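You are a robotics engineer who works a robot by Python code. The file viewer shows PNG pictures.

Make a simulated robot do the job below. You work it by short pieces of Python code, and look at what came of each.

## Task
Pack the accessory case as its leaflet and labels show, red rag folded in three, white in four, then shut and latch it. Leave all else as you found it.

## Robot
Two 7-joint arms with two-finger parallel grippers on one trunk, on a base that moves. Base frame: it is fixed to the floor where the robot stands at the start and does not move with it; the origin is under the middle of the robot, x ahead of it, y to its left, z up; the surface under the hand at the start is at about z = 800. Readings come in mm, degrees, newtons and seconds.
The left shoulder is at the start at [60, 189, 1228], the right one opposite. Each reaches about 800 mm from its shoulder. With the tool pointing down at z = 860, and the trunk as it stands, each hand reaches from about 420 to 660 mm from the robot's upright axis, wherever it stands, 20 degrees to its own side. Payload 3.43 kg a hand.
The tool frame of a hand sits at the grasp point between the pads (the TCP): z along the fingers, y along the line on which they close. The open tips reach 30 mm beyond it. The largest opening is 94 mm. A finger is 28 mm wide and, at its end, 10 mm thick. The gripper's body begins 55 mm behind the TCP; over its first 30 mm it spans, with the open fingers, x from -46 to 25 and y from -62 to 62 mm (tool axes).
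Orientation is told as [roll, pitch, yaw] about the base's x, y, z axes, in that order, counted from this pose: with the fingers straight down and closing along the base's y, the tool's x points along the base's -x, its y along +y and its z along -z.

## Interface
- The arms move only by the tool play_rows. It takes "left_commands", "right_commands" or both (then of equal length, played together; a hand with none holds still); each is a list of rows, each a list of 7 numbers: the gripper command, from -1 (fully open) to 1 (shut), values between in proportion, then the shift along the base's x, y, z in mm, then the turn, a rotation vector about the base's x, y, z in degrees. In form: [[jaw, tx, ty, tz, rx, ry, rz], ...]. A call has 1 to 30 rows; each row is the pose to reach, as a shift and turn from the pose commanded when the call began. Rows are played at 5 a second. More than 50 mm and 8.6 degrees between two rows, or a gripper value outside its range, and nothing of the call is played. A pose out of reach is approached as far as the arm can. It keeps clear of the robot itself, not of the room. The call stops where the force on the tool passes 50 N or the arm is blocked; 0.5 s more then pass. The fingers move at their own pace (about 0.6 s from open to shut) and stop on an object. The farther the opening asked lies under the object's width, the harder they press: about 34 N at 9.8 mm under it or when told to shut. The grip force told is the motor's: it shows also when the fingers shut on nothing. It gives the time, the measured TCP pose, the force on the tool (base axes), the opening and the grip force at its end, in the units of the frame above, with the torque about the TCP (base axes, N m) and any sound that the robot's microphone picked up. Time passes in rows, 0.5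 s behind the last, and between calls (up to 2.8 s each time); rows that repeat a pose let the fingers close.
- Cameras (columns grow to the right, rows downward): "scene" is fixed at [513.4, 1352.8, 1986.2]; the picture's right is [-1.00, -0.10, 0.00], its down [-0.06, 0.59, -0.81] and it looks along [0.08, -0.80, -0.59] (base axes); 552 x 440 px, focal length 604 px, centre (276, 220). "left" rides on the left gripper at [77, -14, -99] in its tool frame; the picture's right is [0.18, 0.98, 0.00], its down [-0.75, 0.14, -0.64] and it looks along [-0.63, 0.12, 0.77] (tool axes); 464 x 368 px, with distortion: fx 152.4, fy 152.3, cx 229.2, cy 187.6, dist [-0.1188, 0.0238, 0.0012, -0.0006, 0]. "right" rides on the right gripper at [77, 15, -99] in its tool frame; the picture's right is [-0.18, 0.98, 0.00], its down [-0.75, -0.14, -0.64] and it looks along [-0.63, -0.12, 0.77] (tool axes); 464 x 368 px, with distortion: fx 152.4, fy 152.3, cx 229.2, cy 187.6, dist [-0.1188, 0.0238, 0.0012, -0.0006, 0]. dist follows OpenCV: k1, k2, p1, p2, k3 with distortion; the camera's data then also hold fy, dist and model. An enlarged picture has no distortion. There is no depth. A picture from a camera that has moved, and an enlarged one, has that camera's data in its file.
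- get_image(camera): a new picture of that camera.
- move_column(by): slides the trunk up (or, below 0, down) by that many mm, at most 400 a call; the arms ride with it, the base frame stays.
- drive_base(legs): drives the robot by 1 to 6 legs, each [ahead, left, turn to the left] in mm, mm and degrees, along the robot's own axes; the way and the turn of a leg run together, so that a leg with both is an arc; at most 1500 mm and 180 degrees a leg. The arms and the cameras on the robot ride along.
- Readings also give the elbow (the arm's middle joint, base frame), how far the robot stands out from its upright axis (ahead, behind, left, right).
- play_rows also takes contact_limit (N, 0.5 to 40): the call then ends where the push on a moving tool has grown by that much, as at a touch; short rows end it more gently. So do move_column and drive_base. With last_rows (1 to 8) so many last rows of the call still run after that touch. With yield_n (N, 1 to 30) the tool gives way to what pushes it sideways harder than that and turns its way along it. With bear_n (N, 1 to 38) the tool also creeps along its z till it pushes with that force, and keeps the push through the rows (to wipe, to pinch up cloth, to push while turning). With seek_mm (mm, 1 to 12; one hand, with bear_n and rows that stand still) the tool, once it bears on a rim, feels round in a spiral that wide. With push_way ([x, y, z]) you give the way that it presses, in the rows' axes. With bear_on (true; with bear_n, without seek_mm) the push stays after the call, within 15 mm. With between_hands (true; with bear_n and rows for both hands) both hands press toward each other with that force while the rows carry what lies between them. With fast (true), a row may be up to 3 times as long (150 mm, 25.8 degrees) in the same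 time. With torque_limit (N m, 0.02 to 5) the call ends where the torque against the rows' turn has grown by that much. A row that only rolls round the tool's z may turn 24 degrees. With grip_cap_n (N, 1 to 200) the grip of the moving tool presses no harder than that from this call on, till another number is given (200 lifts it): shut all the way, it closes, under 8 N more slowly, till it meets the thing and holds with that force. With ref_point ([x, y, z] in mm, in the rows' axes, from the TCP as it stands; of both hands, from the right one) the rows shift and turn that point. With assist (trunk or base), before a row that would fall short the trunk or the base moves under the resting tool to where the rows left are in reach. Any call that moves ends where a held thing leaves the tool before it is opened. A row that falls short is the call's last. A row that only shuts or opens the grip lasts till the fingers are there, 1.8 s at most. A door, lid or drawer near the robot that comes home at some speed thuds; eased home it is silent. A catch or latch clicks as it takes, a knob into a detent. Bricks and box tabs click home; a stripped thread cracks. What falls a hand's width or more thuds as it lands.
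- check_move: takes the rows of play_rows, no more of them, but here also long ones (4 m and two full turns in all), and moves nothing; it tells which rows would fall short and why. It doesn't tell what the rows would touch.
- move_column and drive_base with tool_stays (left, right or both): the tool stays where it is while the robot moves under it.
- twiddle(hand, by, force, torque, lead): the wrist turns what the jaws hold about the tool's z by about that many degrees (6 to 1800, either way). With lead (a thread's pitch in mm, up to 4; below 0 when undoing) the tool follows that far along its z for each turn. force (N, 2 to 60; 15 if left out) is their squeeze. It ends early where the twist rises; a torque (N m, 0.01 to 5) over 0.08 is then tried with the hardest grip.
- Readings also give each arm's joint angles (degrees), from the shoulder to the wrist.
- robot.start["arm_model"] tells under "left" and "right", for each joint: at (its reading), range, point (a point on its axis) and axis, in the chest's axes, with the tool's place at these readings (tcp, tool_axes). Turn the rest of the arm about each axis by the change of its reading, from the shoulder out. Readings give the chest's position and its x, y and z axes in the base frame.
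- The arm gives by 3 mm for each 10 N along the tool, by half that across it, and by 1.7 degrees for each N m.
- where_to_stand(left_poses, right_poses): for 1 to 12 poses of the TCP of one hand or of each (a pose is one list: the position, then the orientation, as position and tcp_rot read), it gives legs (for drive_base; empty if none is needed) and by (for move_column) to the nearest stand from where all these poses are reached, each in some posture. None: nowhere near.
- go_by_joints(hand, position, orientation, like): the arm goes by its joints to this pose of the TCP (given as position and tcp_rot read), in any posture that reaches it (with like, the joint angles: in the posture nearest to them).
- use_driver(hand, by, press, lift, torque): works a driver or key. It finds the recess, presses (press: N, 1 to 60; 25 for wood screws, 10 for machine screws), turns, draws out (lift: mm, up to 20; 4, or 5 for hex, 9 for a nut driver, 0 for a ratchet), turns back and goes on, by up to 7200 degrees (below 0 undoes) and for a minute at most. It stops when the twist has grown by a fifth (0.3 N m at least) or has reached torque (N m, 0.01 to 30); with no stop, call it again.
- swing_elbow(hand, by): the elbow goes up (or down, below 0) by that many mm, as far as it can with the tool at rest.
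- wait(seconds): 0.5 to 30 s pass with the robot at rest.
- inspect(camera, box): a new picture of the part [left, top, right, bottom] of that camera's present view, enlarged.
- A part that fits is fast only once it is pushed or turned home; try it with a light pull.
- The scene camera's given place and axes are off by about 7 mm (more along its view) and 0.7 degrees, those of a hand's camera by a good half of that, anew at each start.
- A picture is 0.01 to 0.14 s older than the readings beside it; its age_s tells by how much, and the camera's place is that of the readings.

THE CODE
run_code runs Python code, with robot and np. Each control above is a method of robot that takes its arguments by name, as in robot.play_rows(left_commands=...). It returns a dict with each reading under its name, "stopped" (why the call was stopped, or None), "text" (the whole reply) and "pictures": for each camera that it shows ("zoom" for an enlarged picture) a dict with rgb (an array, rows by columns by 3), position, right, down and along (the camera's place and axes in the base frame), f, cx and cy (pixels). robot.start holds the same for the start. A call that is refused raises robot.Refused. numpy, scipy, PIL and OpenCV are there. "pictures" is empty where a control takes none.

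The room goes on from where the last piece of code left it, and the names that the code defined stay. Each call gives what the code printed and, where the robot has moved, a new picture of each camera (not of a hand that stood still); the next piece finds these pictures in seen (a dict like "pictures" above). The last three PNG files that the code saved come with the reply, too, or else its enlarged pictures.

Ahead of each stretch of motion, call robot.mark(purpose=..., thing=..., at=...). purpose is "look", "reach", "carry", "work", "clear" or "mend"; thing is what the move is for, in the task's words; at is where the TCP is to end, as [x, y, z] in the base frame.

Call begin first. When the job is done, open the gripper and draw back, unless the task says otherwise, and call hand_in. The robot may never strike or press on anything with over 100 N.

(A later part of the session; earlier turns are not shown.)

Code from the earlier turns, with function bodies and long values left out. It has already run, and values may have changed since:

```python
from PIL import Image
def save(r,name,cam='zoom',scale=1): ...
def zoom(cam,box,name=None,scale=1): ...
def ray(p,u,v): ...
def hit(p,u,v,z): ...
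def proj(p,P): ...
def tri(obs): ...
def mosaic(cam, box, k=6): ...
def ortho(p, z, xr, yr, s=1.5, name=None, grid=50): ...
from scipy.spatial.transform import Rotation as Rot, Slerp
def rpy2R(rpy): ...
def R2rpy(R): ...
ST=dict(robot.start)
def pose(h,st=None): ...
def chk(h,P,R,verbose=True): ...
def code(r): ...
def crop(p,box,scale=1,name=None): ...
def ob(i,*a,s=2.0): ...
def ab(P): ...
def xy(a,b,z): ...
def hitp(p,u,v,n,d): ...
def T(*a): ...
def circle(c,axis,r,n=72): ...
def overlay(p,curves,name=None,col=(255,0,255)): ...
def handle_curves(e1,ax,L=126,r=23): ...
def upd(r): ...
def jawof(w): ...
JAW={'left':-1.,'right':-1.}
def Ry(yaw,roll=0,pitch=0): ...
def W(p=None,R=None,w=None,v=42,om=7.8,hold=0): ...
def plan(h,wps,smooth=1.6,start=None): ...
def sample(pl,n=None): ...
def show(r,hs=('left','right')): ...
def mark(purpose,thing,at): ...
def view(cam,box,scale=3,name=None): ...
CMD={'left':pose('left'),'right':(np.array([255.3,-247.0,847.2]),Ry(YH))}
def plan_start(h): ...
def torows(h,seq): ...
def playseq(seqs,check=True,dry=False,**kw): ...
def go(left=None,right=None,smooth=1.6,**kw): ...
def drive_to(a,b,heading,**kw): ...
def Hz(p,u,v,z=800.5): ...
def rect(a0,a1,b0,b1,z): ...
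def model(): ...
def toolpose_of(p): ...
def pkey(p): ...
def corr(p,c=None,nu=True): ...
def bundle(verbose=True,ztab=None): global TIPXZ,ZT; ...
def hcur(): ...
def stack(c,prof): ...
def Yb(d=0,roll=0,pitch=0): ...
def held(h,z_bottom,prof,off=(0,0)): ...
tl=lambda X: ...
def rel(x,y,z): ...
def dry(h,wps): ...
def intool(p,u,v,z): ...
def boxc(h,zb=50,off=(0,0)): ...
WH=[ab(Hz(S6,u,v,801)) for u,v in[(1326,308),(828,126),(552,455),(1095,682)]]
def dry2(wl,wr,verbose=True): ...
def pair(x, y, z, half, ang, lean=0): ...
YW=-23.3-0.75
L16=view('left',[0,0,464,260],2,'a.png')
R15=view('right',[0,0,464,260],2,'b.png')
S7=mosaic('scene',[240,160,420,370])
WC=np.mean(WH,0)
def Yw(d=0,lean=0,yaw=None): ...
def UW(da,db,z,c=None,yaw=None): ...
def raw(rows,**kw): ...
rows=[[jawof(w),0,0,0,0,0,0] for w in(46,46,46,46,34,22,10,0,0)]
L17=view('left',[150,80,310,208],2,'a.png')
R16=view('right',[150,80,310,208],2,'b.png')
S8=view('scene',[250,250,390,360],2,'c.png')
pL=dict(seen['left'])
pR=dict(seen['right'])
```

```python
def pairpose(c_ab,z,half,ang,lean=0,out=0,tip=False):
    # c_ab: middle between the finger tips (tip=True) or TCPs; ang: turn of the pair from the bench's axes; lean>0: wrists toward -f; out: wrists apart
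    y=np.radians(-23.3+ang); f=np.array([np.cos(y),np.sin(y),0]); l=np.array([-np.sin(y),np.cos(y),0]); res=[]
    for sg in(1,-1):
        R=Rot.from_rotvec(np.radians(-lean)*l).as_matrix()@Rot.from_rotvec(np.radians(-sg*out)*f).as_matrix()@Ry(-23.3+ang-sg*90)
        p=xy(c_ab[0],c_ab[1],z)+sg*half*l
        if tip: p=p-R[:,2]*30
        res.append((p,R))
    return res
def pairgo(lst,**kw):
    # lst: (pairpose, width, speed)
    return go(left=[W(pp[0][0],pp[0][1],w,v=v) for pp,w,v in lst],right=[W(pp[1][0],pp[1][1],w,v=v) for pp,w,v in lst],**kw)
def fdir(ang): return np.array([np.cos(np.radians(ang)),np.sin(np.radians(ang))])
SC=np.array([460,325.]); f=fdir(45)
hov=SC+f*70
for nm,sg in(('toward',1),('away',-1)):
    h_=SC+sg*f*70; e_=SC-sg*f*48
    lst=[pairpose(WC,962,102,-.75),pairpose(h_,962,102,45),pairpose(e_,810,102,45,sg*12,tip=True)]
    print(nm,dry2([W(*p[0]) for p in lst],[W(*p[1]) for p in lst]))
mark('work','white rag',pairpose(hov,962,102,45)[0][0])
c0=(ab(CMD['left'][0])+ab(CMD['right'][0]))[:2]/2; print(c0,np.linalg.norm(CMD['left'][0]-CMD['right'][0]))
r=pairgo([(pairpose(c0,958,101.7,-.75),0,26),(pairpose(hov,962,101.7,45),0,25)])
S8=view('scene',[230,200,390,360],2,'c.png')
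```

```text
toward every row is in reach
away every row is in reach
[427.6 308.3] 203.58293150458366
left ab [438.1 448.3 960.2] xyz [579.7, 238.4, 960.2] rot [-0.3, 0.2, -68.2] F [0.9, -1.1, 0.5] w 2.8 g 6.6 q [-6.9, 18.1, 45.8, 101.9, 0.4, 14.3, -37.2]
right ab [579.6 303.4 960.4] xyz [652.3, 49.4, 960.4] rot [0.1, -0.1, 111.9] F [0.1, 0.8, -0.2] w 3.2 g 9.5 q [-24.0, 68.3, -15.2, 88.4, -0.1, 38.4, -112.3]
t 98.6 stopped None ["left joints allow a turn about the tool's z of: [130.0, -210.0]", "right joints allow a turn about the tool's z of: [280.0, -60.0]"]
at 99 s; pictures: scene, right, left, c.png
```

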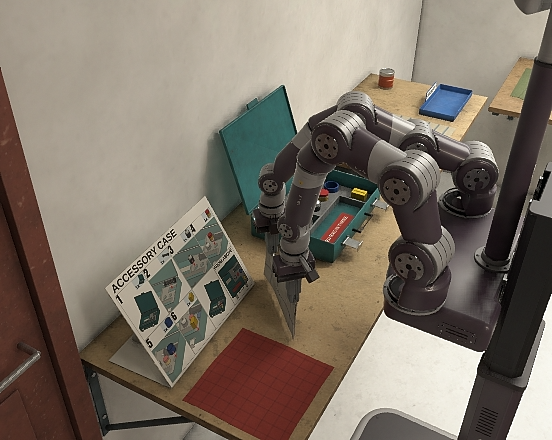

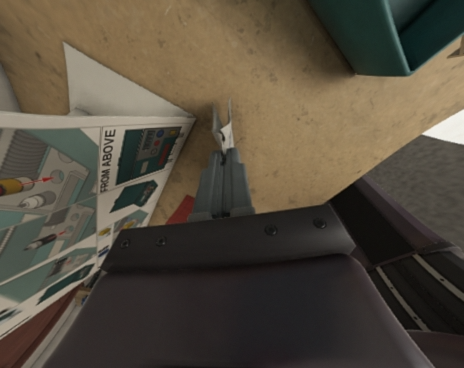

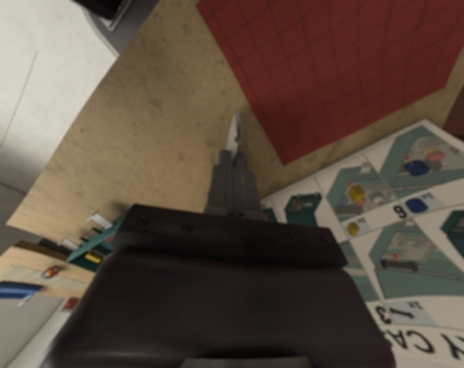

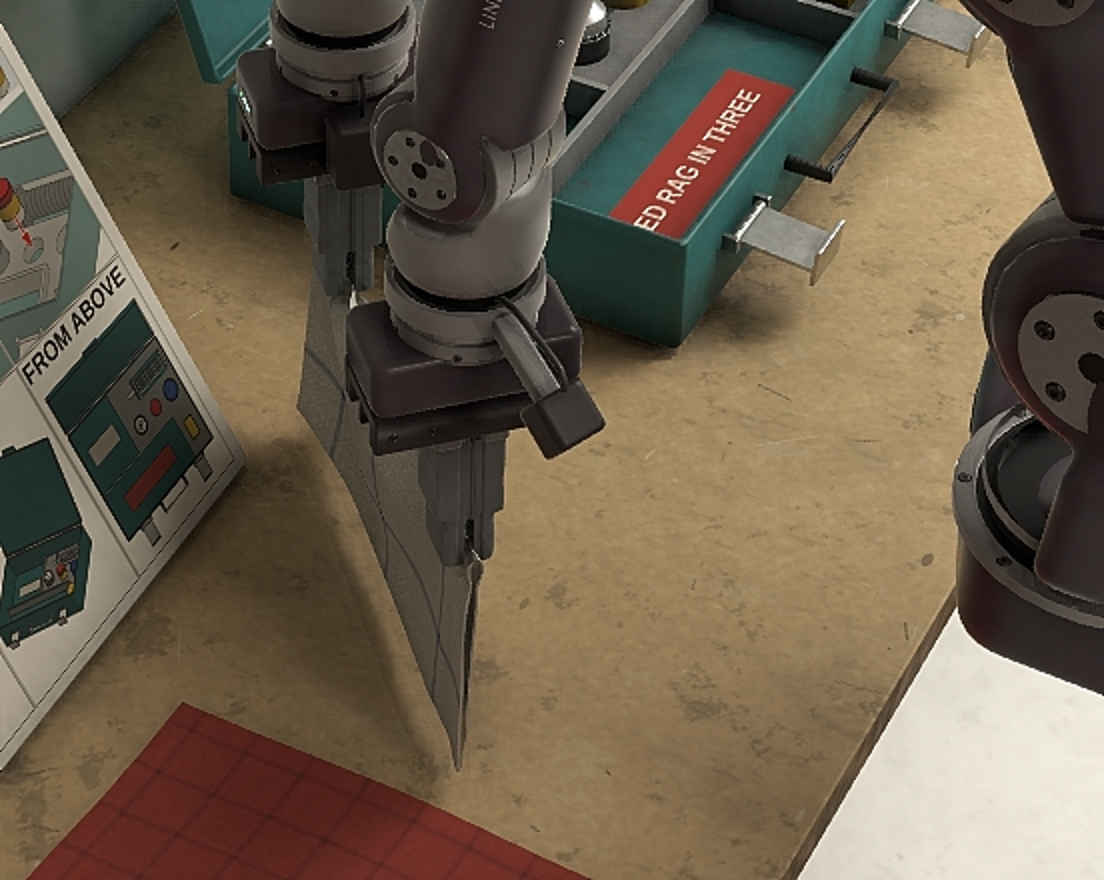

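```python
def lay(c,ang,half,path,z0=799.5,out=0,v=22,w=0):
    return [(pairpose(np.array(c)-fdir(ang)*d,z0+h,half,ang,ln,out,tip=True),w,v) for d,h,ln in path]
path=[(5,112,0),(32,90,2),(62,66,5),(92,40,8),(112,19,11),(122,9,12)]
lst=lay(hov,45,101.7,path)
mark('work','white rag',lst[-1][0][0][0])
r=pairgo(lst)
S8=view('scene',[240,230,380,342],2,'c.png')
L17=view('left',[100,40,360,248],2,'a.png');R16=view('right',[100,40,360,248],2,'b.png')
```

```text
left ab [348.1 355.8 836. ] xyz [460.4, 189.1, 836.0] rot [12.2, -0.2, -68.1] F [0.6, -1.6, -0.1] w 2.8 g 6.5 q [-40.7, 12.6, 96.5, 63.0, -60.8, 14.1, 57.0]
right ab [491.8 210.4 836.7] xyz [534.9, -1.3, 836.7] rot [-12.2, 0.4, 111.9] F [-1.2, 1.8, 0.2] w 3.2 g 8.8 q [-12.9, 34.4, 70.1, 59.8, 51.0, 8.2, -173.7]
t 101.2 stopped None ["left joints allow a turn about the tool's z of: [320.0, -110.0]", "right joints allow a turn about the tool's z of: [360.0, -30.0]"]
at 101 s; pictures: scene, right, left, c.png, a.png, b.png
```

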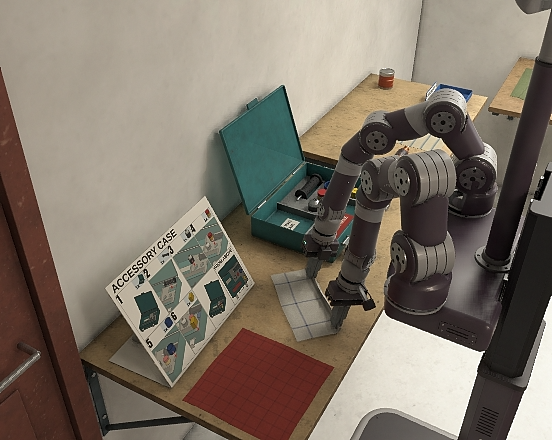

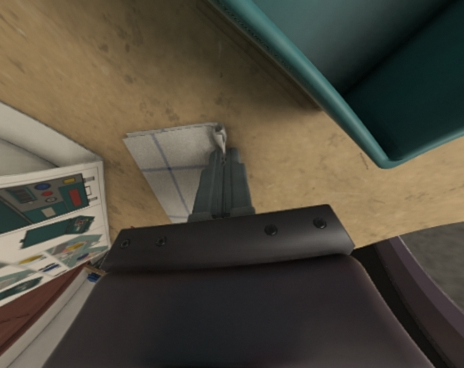

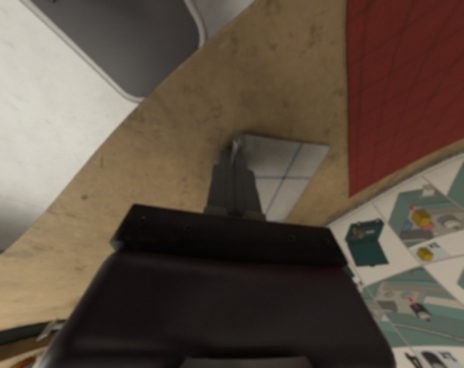

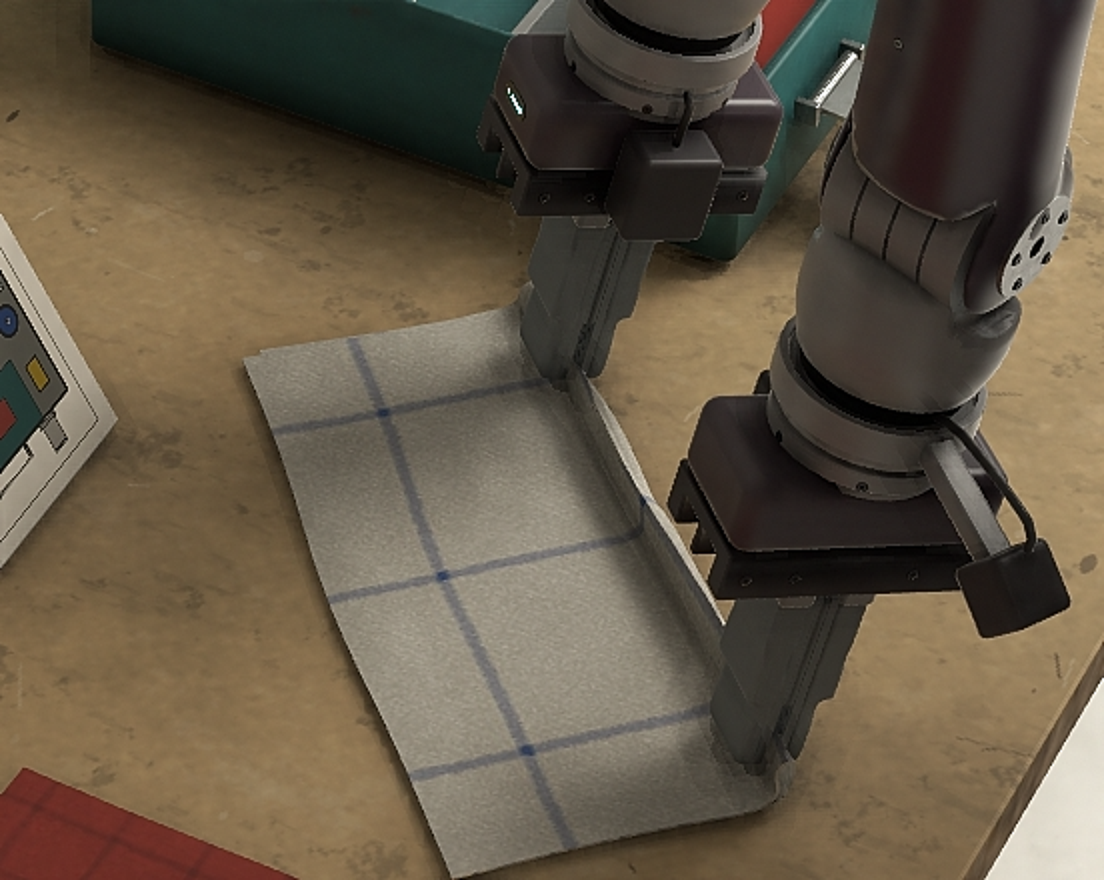

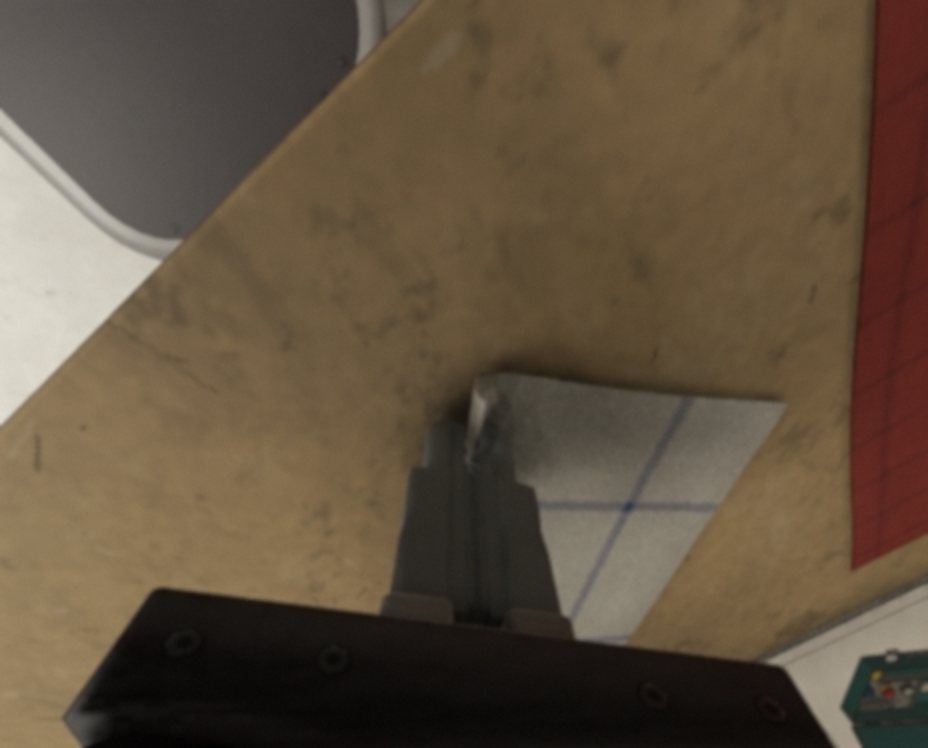

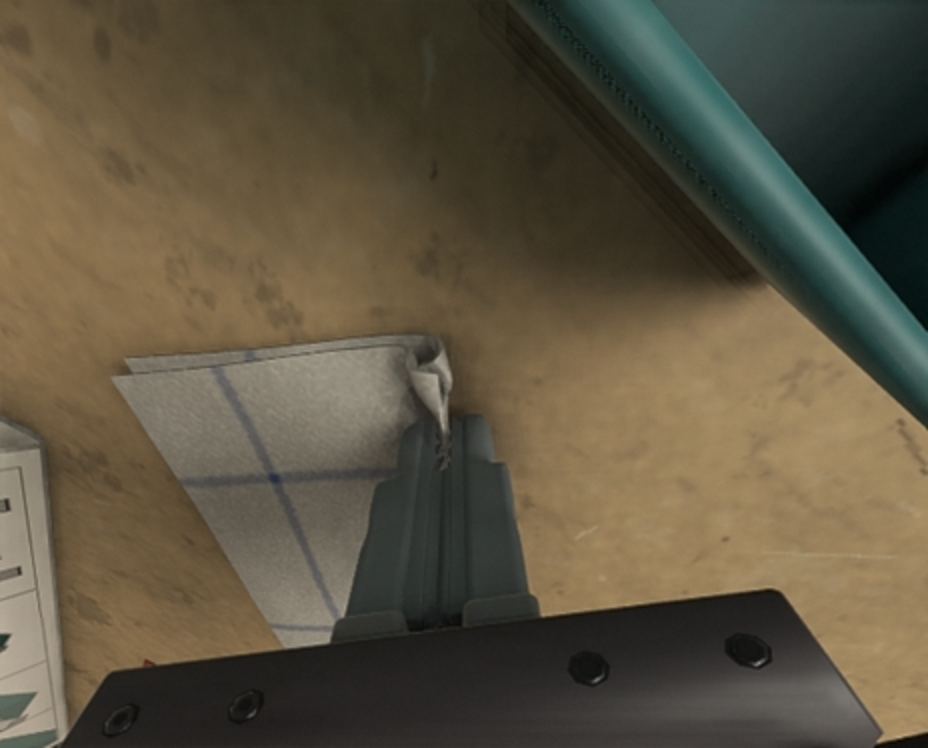

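```python
e0=hov-f*122
mark('clear','white rag',pairpose(SC,900,75,-45)[0][0])
lst=[(pairpose(e0-f*3,809,101.7,45,12,tip=True),26,10),(pairpose(e0-f*20,810,101.7,45,12,tip=True),30,12),(pairpose(e0-f*30,850,101.7,45,10,tip=True),36,25),
     (pairpose(SC-f*30,905,100,15,0,0),40,42),(pairpose(SC-f*10,905,90,-15,0,2),44,42),(pairpose(SC-f*6,895,78,-45,0,4),44,42)]
r=pairgo(lst,smooth=1.2)
S9=view('scene',[240,240,380,352],2,'c.png')
L17=view('left',[100,40,360,248],2,'a.png');R16=view('right',[100,40,360,248],2,'b.png')
```

```text
Traceback (most recent call last):
  File "code49", line 6, in <module>
    r=pairgo(lst,smooth=1.2)
  File "code47", line 13, in pairgo
    return go(left=[W(pp[0][0],pp[0][1],w,v=v) for pp,w,v in lst],right=[W(pp[1][0],pp[1][1],w,v=v) for pp,w,v in lst],**kw)
  File "code15", line 28, in go
    return playseq({h:sample(p,n) for h,p in pls.items()},**kw)
  File "code15", line 15, in playseq
    if 'every row is in reach' not in c['text']: raise RuntimeError(c['text'])
                                                 ^^^^^^^^^^^^^^^^^^^^^^^^^^^^^
RuntimeError: left hand would fall short: row 15, 16, 17 (row 15: joint 5 at its end (1 is at the shoulder); short by 14.0 mm and 8.0 degrees; another posture of the arm reaches the last pose; with assist the robot looks for a place from which the rows are in reach)
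at 101 s; pictures: scene
```

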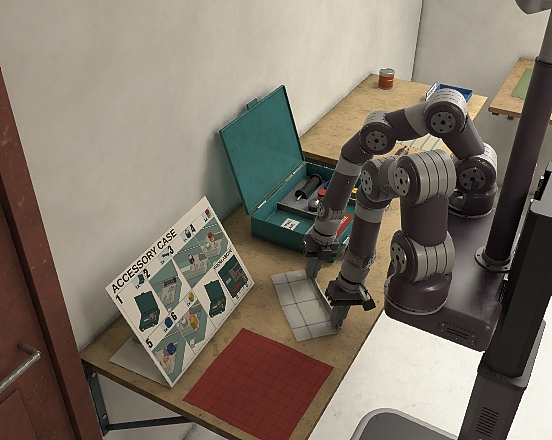

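```python
def pairdry(lst,smooth=1.2):
    pls={h:plan(h,[W(pp[i][0],pp[i][1],w,v=v) for pp,w,v in lst],smooth,plan_start(h)) for i,h in enumerate(('left','right'))}
    n=max(len(sample(p)) for p in pls.values())
    seq={h:sample(p,n) for h,p in pls.items()}
    idx=np.linspace(0,n-1,min(n,30)).astype(int)
    return n,robot.check_move(**{h+'_commands':torows(h,[s[i] for i in idx]) for h,s in seq.items()})['text'][:200]
base=[(pairpose(e0-f*3,809,101.7,45,12,tip=True),26,10),(pairpose(e0-f*20,810,101.7,45,12,tip=True),30,12),(pairpose(e0-f*28,850,101.7,45,12,tip=True),36,25)]
V={}
V['a']=base+[(pairpose(SC-f*10,905,100,20,8,0),40,42),(pairpose(SC,905,90,-15,0,0),44,42),(pairpose(SC-f*6,895,78,-45,0,4),44,42)]
V['b']=base+[(pairpose(SC,905,100,15,0,0),40,42),(pairpose(SC,905,90,-15,0,0),44,42),(pairpose(SC-f*6,895,78,-45,0,4),44,42)]
V['c']=base+[(pairpose(SC-f*30,905,100,15,0,0),40,42),(pairpose(SC-f*10,905,90,-15,0,0),44,42),(pairpose(SC-f*6,895,78,-45,0,0),44,42)]
V['d']=base+[(pairpose(SC-f*30,905,100,20,-6,0),40,42),(pairpose(SC-f*10,905,90,-15,-4,2),44,42),(pairpose(SC-f*6,895,78,-45,0,4),44,42)]
for k_,v in V.items(): print(k_,pairdry(v))
```

```text
a (17, 'right hand would fall short: row 11, 12, 13 (row 11: joint 7 at its end (1 is at the shoulder); short by 8.0 mm and 6.0 degrees; another posture of the arm reaches the last pose; with assist the robot')
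b (17, 'every row is in reach')
c (17, 'every row is in reach')
d (18, 'left hand would fall short: row 12, 13, 14, 15, 16, 17, 18 (row 12: joint 5 at its end (1 is at the shoulder); short by 7.0 mm and 3.0 degrees; another posture of the arm reaches the last pose; with a')
at 101 s; pictures: scene
```

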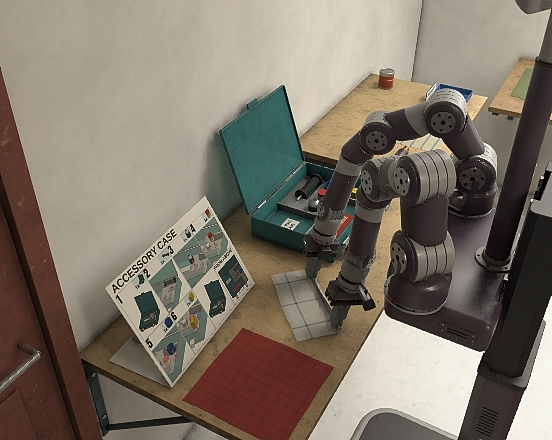

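```python
lst=base+[(pairpose(SC,905,100,15,0,0),40,42),(pairpose(SC,905,90,-15,0,0),44,42),(pairpose(SC-f*6,895,80,-45,0,2),44,42)]
print(pairdry(lst))
r=pairgo(lst,smooth=1.2)
S9=view('scene',[240,240,380,352],2,'c.png')
L17=view('left',[100,40,360,248],2,'a.png');R16=view('right',[100,40,360,248],2,'b.png')
```

```text
(17, 'every row is in reach')
left ab [512.8 378.2 893.8] xyz [620.6, 144.5, 893.8] rot [-0.1, -2.0, -158.3] F [-0.4, 0.8, -0.3] w 44.4 g 0.0 q [-14.6, 67.2, -11.6, 110.0, 6.1, 15.5, -125.2]
right ab [398.  262.5 891.6] xyz [469.4, 83.7, 891.6] rot [0.3, -1.5, 21.9] F [-0.2, 0.3, -0.1] w 44.1 g 0.0 q [-29.8, 35.0, 41.1, 100.1, 14.1, 2.3, -30.5]
t 106.7 stopped None ["left joints allow a turn about the tool's z of: [40.0, -290.0]", "right joints allow a turn about the tool's z of: [350.0, -150.0]"]
at 107 s; pictures: scene, right, left, c.png, a.png, b.png
```

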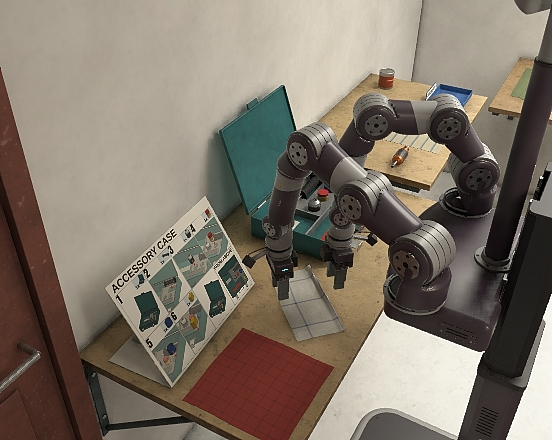

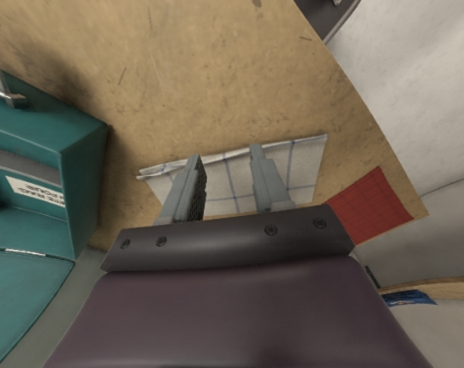

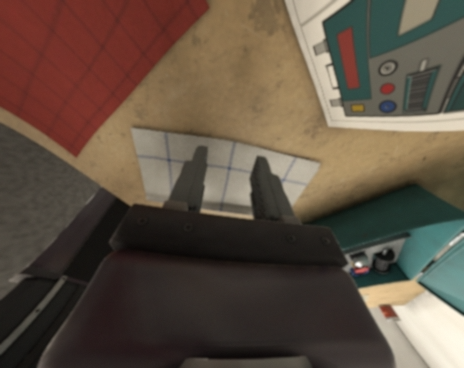

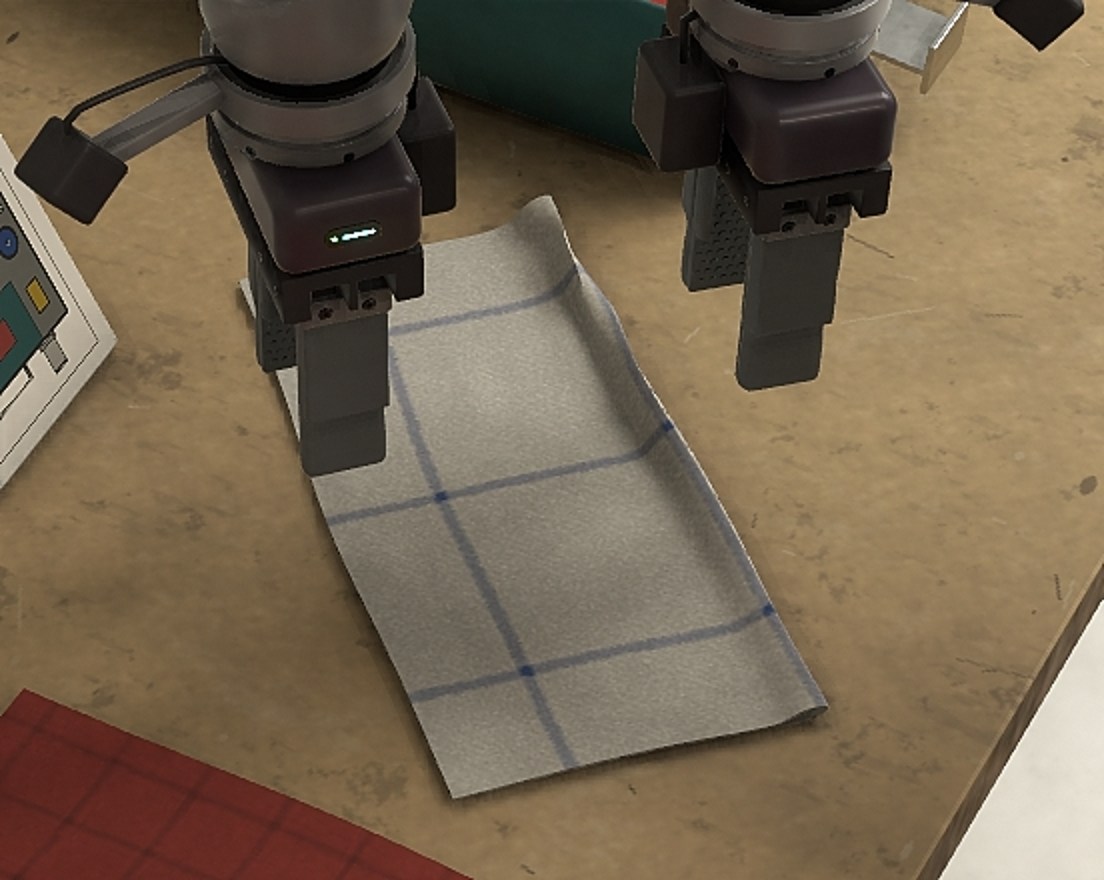

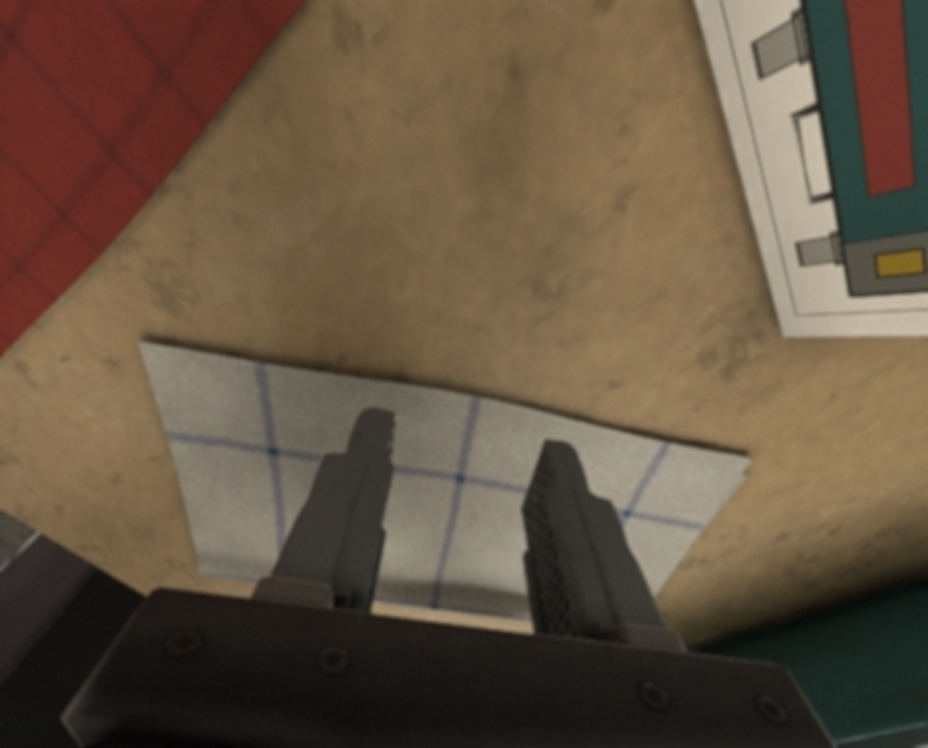

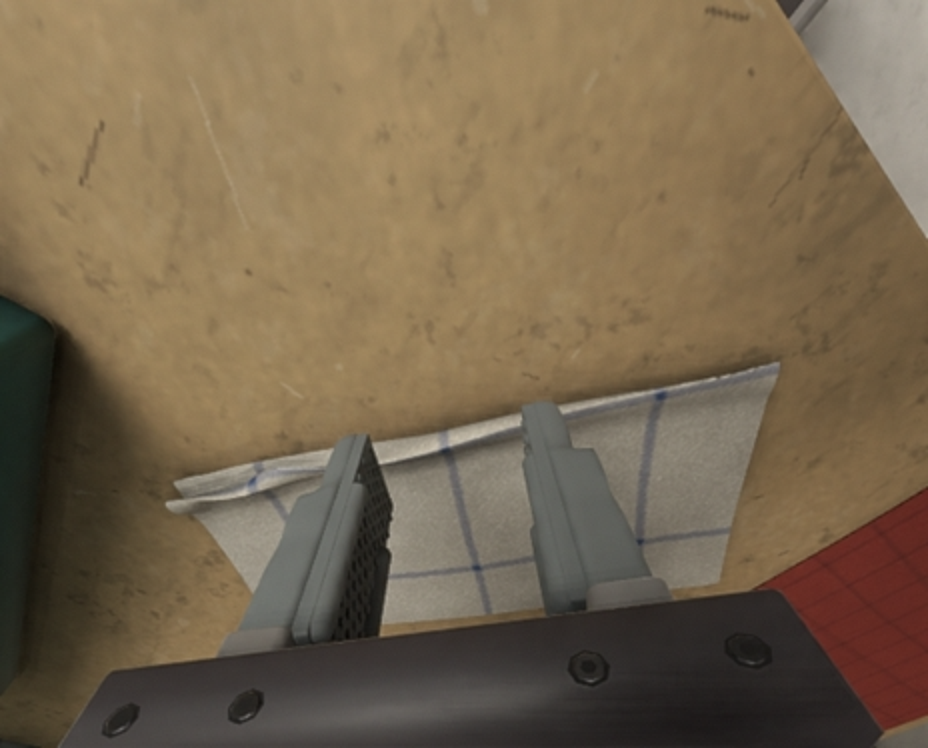

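```python
def fl(X,c=SC,ang=45):
    q=ab(X); d=q[:2]-c; f_=fdir(ang); return np.array([d@f_,d@np.array([-f_[1],f_[0]]),q[2]])
print('free edge',[fl(Hz(L17,u,v,802)) for u,v in[(141,341),(476,398),(750,457)]],fl(Hz(S9,453,798,802)),fl(Hz(S9,238,282,802)))
for nm,o in dict(x1=((S9,526,671),(L17,272,451),(R16,640,541)),x2=((S9,441,496),(L17,460,478),(R16,476,567)),c1=((S9,768,609),(R16,661,396)),c2=((S9,667,426),(R16,446,451)),c3=((S9,578,268),(R16,255,483)),e1=((S9,827,706),(R16,779,364)),e2=((S9,548,196),(R16,166,503))).items():
    X,_,e=T(*o); print(nm,fl(X),e)
print('crease outline',[fl(Hz(R16,u,v,806)) for u,v in[(175,484),(446,431),(778,363)]])
print(fl(pose('left')[0]),fl(pose('right')[0]))
```

```text
free edge [array([ 67. , 129.1, 802. ]), array([ 69.3,  -5.6, 802. ]), array([  65.6, -136.5,  802. ])] [ 64.6 130.9 802. ] [  64.  -137.5  802. ]
x1 [ 22.5  82.6 799.5] [1.6, 1.1, 1.3]
x2 [ 24.7  -7.6 799.1] [1.6, 1.0, 1.0]
c1 [-65.6  82.5 806.9] [0.6, 0.6]
c2 [-60.6  -7.5 812.8] [0.8, 0.8]
c3 [-58.4 -97.5 810.5] [2.5, 2.5]
e1 [-69.5 128.3 804.4] [0.3, 0.3]
e2 [ -59.1 -138.2  814.1] [1.0, 1.0]
crease outline [array([ -64. , -133.6,  806. ]), array([-66.8,  -5.9, 806. ]), array([-71.1, 126.9, 806. ])]
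[ 75.    0.3 893.8] [-88.   -0.3 891.6]
at 107 s; pictures: none, as the robot has not moved
```

```python
print(ST['left_elbow'],ST['right_elbow'])
pr,Rr=CMD['right']; tipr=pr+Rr[:,2]*30; fw=xy(f[0],f[1],0)
for out in(2,5,8):
    Rl=pairpose(SC,890,50,-45,0,out)[0][1]
    for gap in(120,110,104,98,92):
        print(out+2,gap,dry('left',[W(tipr+fw*gap-Rl[:,2]*30,Rl,v=10)]))
```

```text
[548.5, 208.9, 1353.5] [410.7, 79.4, 1365.1]
4 120 every row is in reach
4 110 every row is in reach
4 104 every row is in reach
4 98 every row is in reach
4 92 every row is in reach
7 120 every row is in reach
7 110 every row is in reach
7 104 every row is in reach
7 98 every row is in reach
7 92 every row is in reach
10 120 every row is in reach
10 110 every row is in reach
10 104 every row is in reach
10 98 every row is in reach
10 92 every row is in reach
at 107 s; pictures: scene
```

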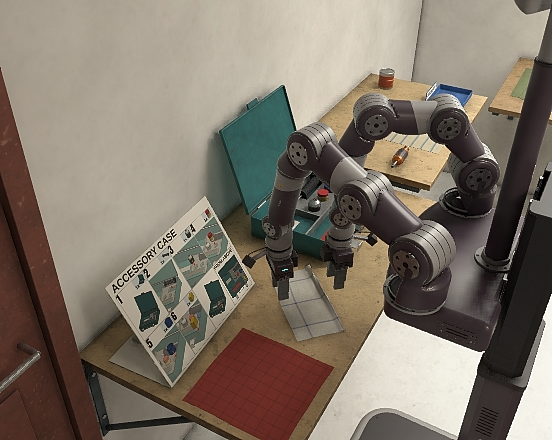

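```python
Rl=pairpose(SC,890,50,-45,0,2)[0][1]
for gap in(85,75,60): print(gap,dry('left',[W(tipr+fw*gap-Rl[:,2]*30,Rl,v=10)]))
```

```text
85 every row is in reach
75 every row is in reach
60 every row is in reach
at 107 s; pictures: scene
```

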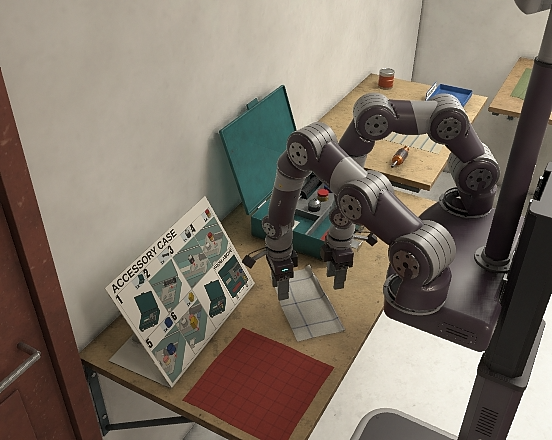

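```python
AM=robot.start['arm_model']
def fk(h,q,st=None):
    st=st or ST; m=AM[h]; Tm=np.eye(4); pts=[];axs=[]
    C=np.array(st['chest axes']).T; c=np.array(st['chest position'])
    for i in range(7):
        a=np.array(m['axis'][i]);a/=np.linalg.norm(a);p=np.array(m['point'][i])
        pts.append(c+C@(Tm[:3,:3]@p+Tm[:3,3]));axs.append(C@Tm[:3,:3]@a)
        R=Rot.from_rotvec(a*np.radians(q[i]-m['at'][i])).as_matrix();D=np.eye(4);D[:3,:3]=R;D[:3,3]=p-R@p;Tm=Tm@D
    tcp=c+C@(Tm[:3,:3]@np.array(m['tcp'])+Tm[:3,3]); R=C@Tm[:3,:3]@np.array(m['tool_axes']).T
    return tcp,R,np.array(pts),np.array(axs)
def ik(h,P,R,q0,st=None,it=60):
    q=np.array(q0,float); lim=np.array(AM[h]['range'])
    for _ in range(it):
        t,Rt,pts,axs=fk(h,q,st)
        e=np.r_[(P-t)/300,Rot.from_matrix(R@Rt.T).as_rotvec()]
        if np.linalg.norm(e)<1e-4: break
        J=np.array([np.r_[np.cross(a,t-p)/300,a] for p,a in zip(pts,axs)]).T
        dq=J.T@np.linalg.solve(J@J.T+1e-3*np.eye(6),e); dq*=min(1,.15/np.abs(dq).max())
        q=np.clip(q+np.degrees(dq),lim[:,0],lim[:,1])
    return q,np.linalg.norm(e[:3])*300
def cyl(c,a,r,hw,n=16):
    return np.concatenate([circle(c+a*s,a,r,n) for s in np.linspace(-hw,hw,max(3,int(hw/8)))])
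def cloud(h,q,st=None):
    t,R,p,a=fk(h,q,st); d=p[5]-p[3];L=np.linalg.norm(d)
    box=lambda x,y,z:t+np.array([[i,j,k_] for i in np.linspace(*x,4) for j in np.linspace(*y,7) for k_ in np.linspace(*z,5)])@R.T
    return {'j3':cyl(p[2],a[2],52,55),'elbow':cyl(p[3],a[3],50,55),'fore':cyl((p[3]+p[5])/2,d/L,37,L/2),'wrist':cyl(p[5],a[5],38,42),'flange':cyl(t-R[:,2]*145,R[:,2],37,35),'body':np.r_[box((-25,25),(-62,62),(-110,-55)),box((-46,-25),(-22,22),(-105,-55))]}
from scipy.spatial import cKDTree
def gap(ql,qr):
    A,B=cloud('left',ql),cloud('right',qr)
    return sorted([(round(float(cKDTree(b).query(a)[0].min())),i,j) for i,a in A.items() for j,b in B.items()])[:4]
ql,qr=ST['left_joint angles'],ST['right_joint angles']
print(fk('left',ql)[0],ST['left_position'],gap(ql,qr))
C2=SC+fdir(135)*(-5)+f*0.5
for half,out in((51,3.5),(52,5),(54,3.5)):
    pp=pairpose(C2,801,half,-45,0,out,tip=True)
    a_,e_=ik('left',*pp[0],ql);b_,e2_=ik('right',*pp[1],qr); print(half,out,a_,b_,gap(a_,b_))
```

```text
[618.6 145.7 895. ] [620.6, 144.5, 893.8] [(63, 'elbow', 'elbow'), (64, 'wrist', 'wrist'), (72, 'body', 'body'), (81, 'fore', 'elbow')]
51 3.5 [ -17.    77.2  -10.1  102.6   14.5   12.2 -131.1] [-30.1  45.   47.9  80.6  18.5   3.2 -34.5] [(21, 'body', 'body'), (24, 'wrist', 'wrist'), (36, 'flange', 'body'), (37, 'body', 'flange')]
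52 5 [ -16.    77.6  -10.3  101.8   18.3   13.9 -135.7] [-29.8  39.5  58.2  73.9  22.7   3.8 -38.9] [(27, 'body', 'body'), (36, 'wrist', 'wrist'), (46, 'body', 'flange'), (46, 'flange', 'body')]
54 3.5 [ -16.6   77.4  -10.2  102.3   14.1   12.5 -131.1] [-30.   44.   49.6  80.   19.    3.2 -35.1] [(27, 'body', 'body'), (29, 'wrist', 'wrist'), (42, 'flange', 'body'), (43, 'body', 'flange')]
at 107 s; pictures: none, as the robot has not moved
```

```python
mark('reach','white rag',pairpose(C2,801,51,-45,0,3.5,tip=True)[0][0])
r=pairgo([(pairpose(C2,832,51,-45,0,3.5,tip=True),42,28),(pairpose(C2,806,51,-45,0,3.5,tip=True),42,16)])
print(gap(ST['left_joint angles'],ST['right_joint angles']))
mark('work','white rag',pairpose(C2,801,51,-45,0,3.5,tip=True)[0][0])
rows=[[jawof(w),0,0,0,0,0,0] for w in(42,42,42,42,0)]
r=raw({'left':rows,'right':rows},bear_n=8)
L17=view('left',[150,80,310,208],2,'a.png');R16=view('right',[150,80,310,208],2,'b.png')
S8=view('scene',[250,250,370,346],2,'c.png')
```

```text
left ab [501.6 358.8 833.9] xyz [602.6, 131.1, 833.9] rot [-0.1, -3.3, -158.3] F [-0.7, 0.4, 0.1] w 42.3 g 0.1 q [-16.9, 75.9, -9.1, 103.2, 14.0, 11.6, -130.6]
right ab [426.7 284.2 834.5] xyz [504.3, 92.3, 834.5] rot [0.0, -3.3, 21.9] F [-0.5, -0.4, 0.6] w 41.5 g 0.0 q [-30.5, 45.5, 45.4, 83.0, 17.2, 3.1, -33.0]
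t 108.4 stopped None ["left joints allow a turn about the tool's z of: [40.0, -300.0]", "right joints allow a turn about the tool's z of: [350.0, -150.0]"]
[(21, 'body', 'body'), (24, 'wrist', 'wrist'), (36, 'body', 'flange'), (36, 'flange', 'body')]
left ab [501.2 359.2 832.4] xyz [602.4, 131.7, 832.4] rot [0.2, -3.1, -158.0] F [-0.1, -1.0, 6.5] w 7.3 g 27.0 q [-16.9, 76.0, -8.8, 102.8, 14.7, 11.5, -131.2]
right ab [427.2 284.3 833.1] xyz [504.8, 92.1, 833.1] rot [-0.4, -3.3, 21.9] F [1.6, 0.4, 8.1] w 4.7 g 10.1 q [-30.7, 47.0, 43.1, 84.6, 16.0, 2.1, -31.7]
t 114.3 stopped None ["left joints allow a turn about the tool's z of: [40.0, -300.0]", "right joints allow a turn about the tool's z of: [350.0, -150.0]"]
at 114 s; pictures: scene, right, left, a.png, b.png, c.png
```

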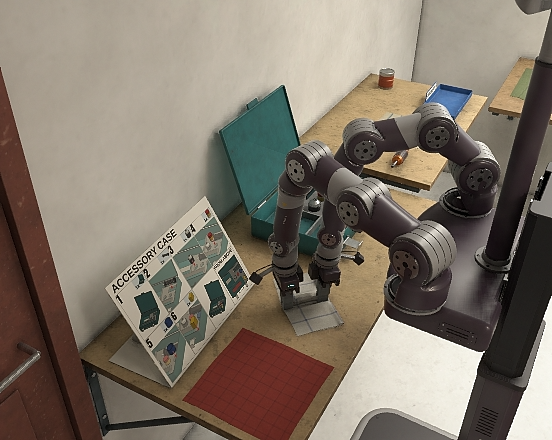

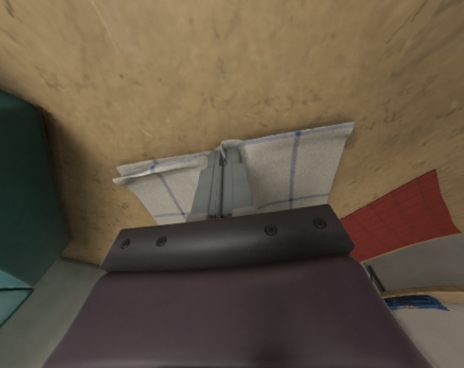

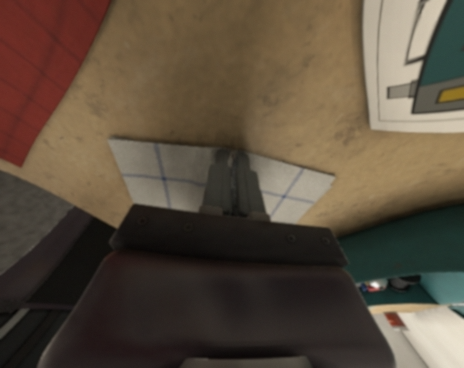

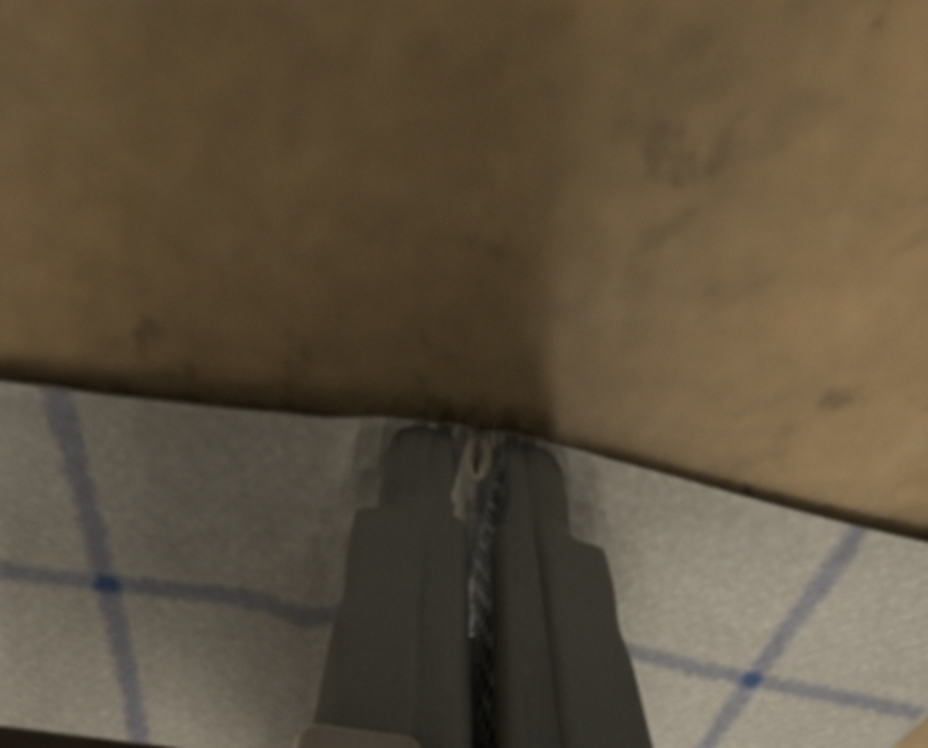

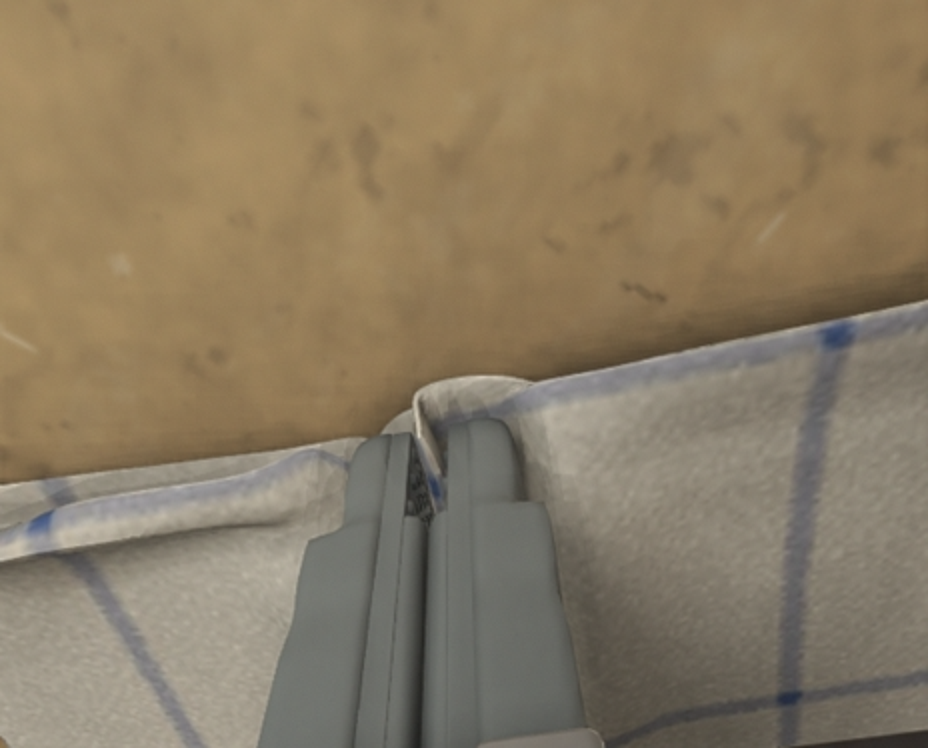

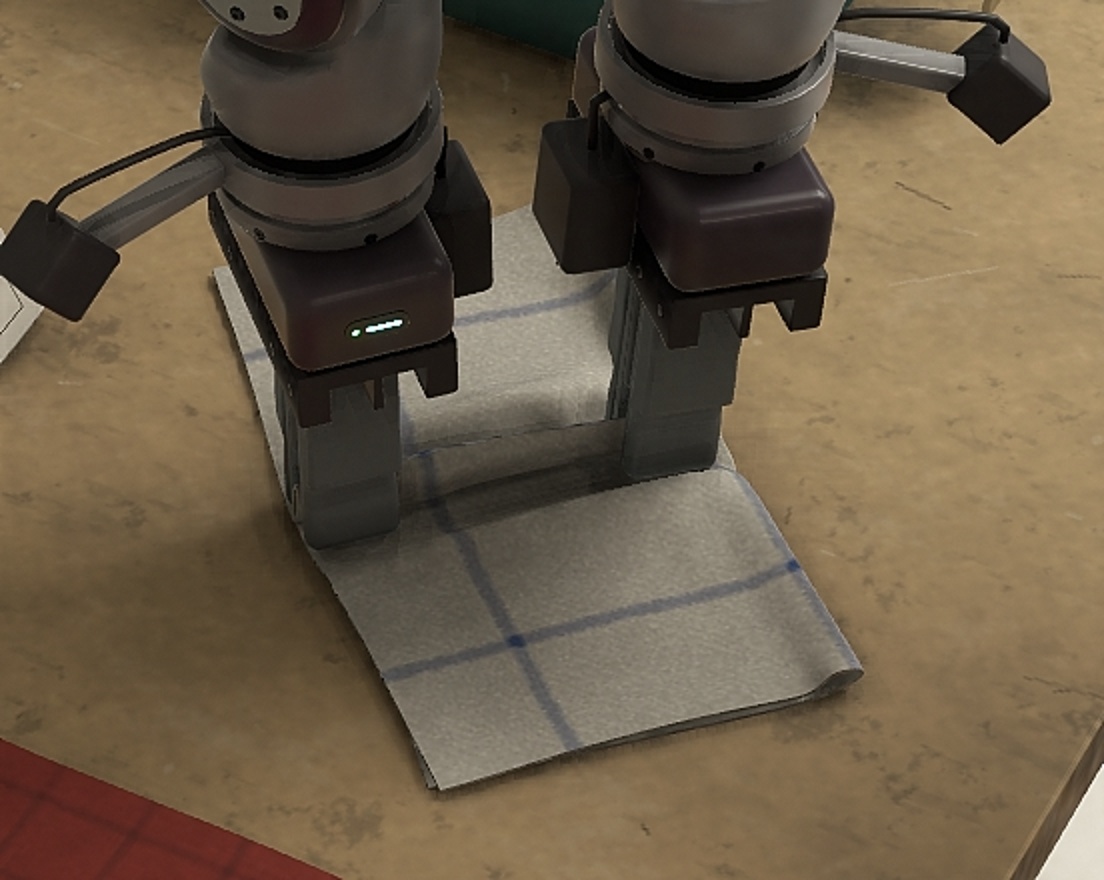

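```python
tips=lambda h:(CMD[h][0]+CMD[h][1][:,2]*30)
c0=(ab(tips('left'))+ab(tips('right')))[:2]/2; hf=np.linalg.norm(tips('left')-tips('right'))/2; print(c0,hf)
WCOMP=np.array([668,46.5])
mark('carry','white rag',pairpose([620,46.5],816,hf,0,12,3.5,tip=True)[0][0])
lst=[(pairpose(c0,932,hf,-45,0,3.5,tip=True),0,26),(pairpose(c0+[25,-10],975,hf,-22,0,3.5,tip=True),0,25),(pairpose(c0+[50,-20],1012,hf,-0.3,0,3.5,tip=True),0,25)]
def pairgap(lst):
    ql,qr=ST['left_joint angles'],ST['right_joint angles']
    for pp,_,_ in lst:
        ql,e1_=ik('left',*pp[0],ql);qr,e2_=ik('right',*pp[1],qr); print(ql,qr,round(e1_),round(e2_),gap(ql,qr)[:2])
pairgap(lst)
r=pairgo(lst)
S8=view('scene',[220,170,380,330],2,'c.png')
L17=view('left',[150,60,310,208],2,'a.png');R16=view('right',[150,60,310,208],2,'b.png')
```

```text
[464.3 321.7] 50.99074243840776
[ -16.8   57.   -12.6  114.9    8.    22.5 -124.4] [-30.2  31.2  27.4 107.4   5.7  10.6 -21.5] 0 0 [(21, 'body', 'body'), (31, 'wrist', 'wrist')]
[ -16.1   51.5  -14.5  116.6    7.5   26.9 -101.5] [-23.3  28.5  23.8 103.1   6.9  22.2 -52.2] 0 0 [(21, 'body', 'body'), (34, 'wrist', 'wrist')]
[-16.8  47.3 -16.3 116.9   6.3  31.1 -77.7] [-18.8  30.3  18.8  95.5   6.1  34.5 -77. ] 0 0 [(21, 'body', 'body'), (32, 'wrist', 'wrist')]
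left ab [ 513.9  354.2 1037.8] xyz [612.1, 122.0, 1037.8] rot [-0.3, -3.7, -113.7] F [0.1, -0.6, 0.1] w 3.7 g 14.2 q [-16.5, 45.6, -12.8, 115.6, 7.2, 30.9, -78.9]
right ab [ 513.   248.4 1038.5] xyz [569.4, 25.2, 1038.5] rot [0.4, -3.2, 66.3] F [-0.1, -0.3, 1.3] w 4.1 g 7.7 q [-19.1, 27.2, 24.6, 92.1, 5.5, 35.5, -76.2]
t 117.3 stopped None ["left joints allow a turn about the tool's z of: [90.0, -250.0]", "right joints allow a turn about the tool's z of: [250.0, -90.0]"]
at 118 s; pictures: scene, right, left, c.png, a.png, b.png
```

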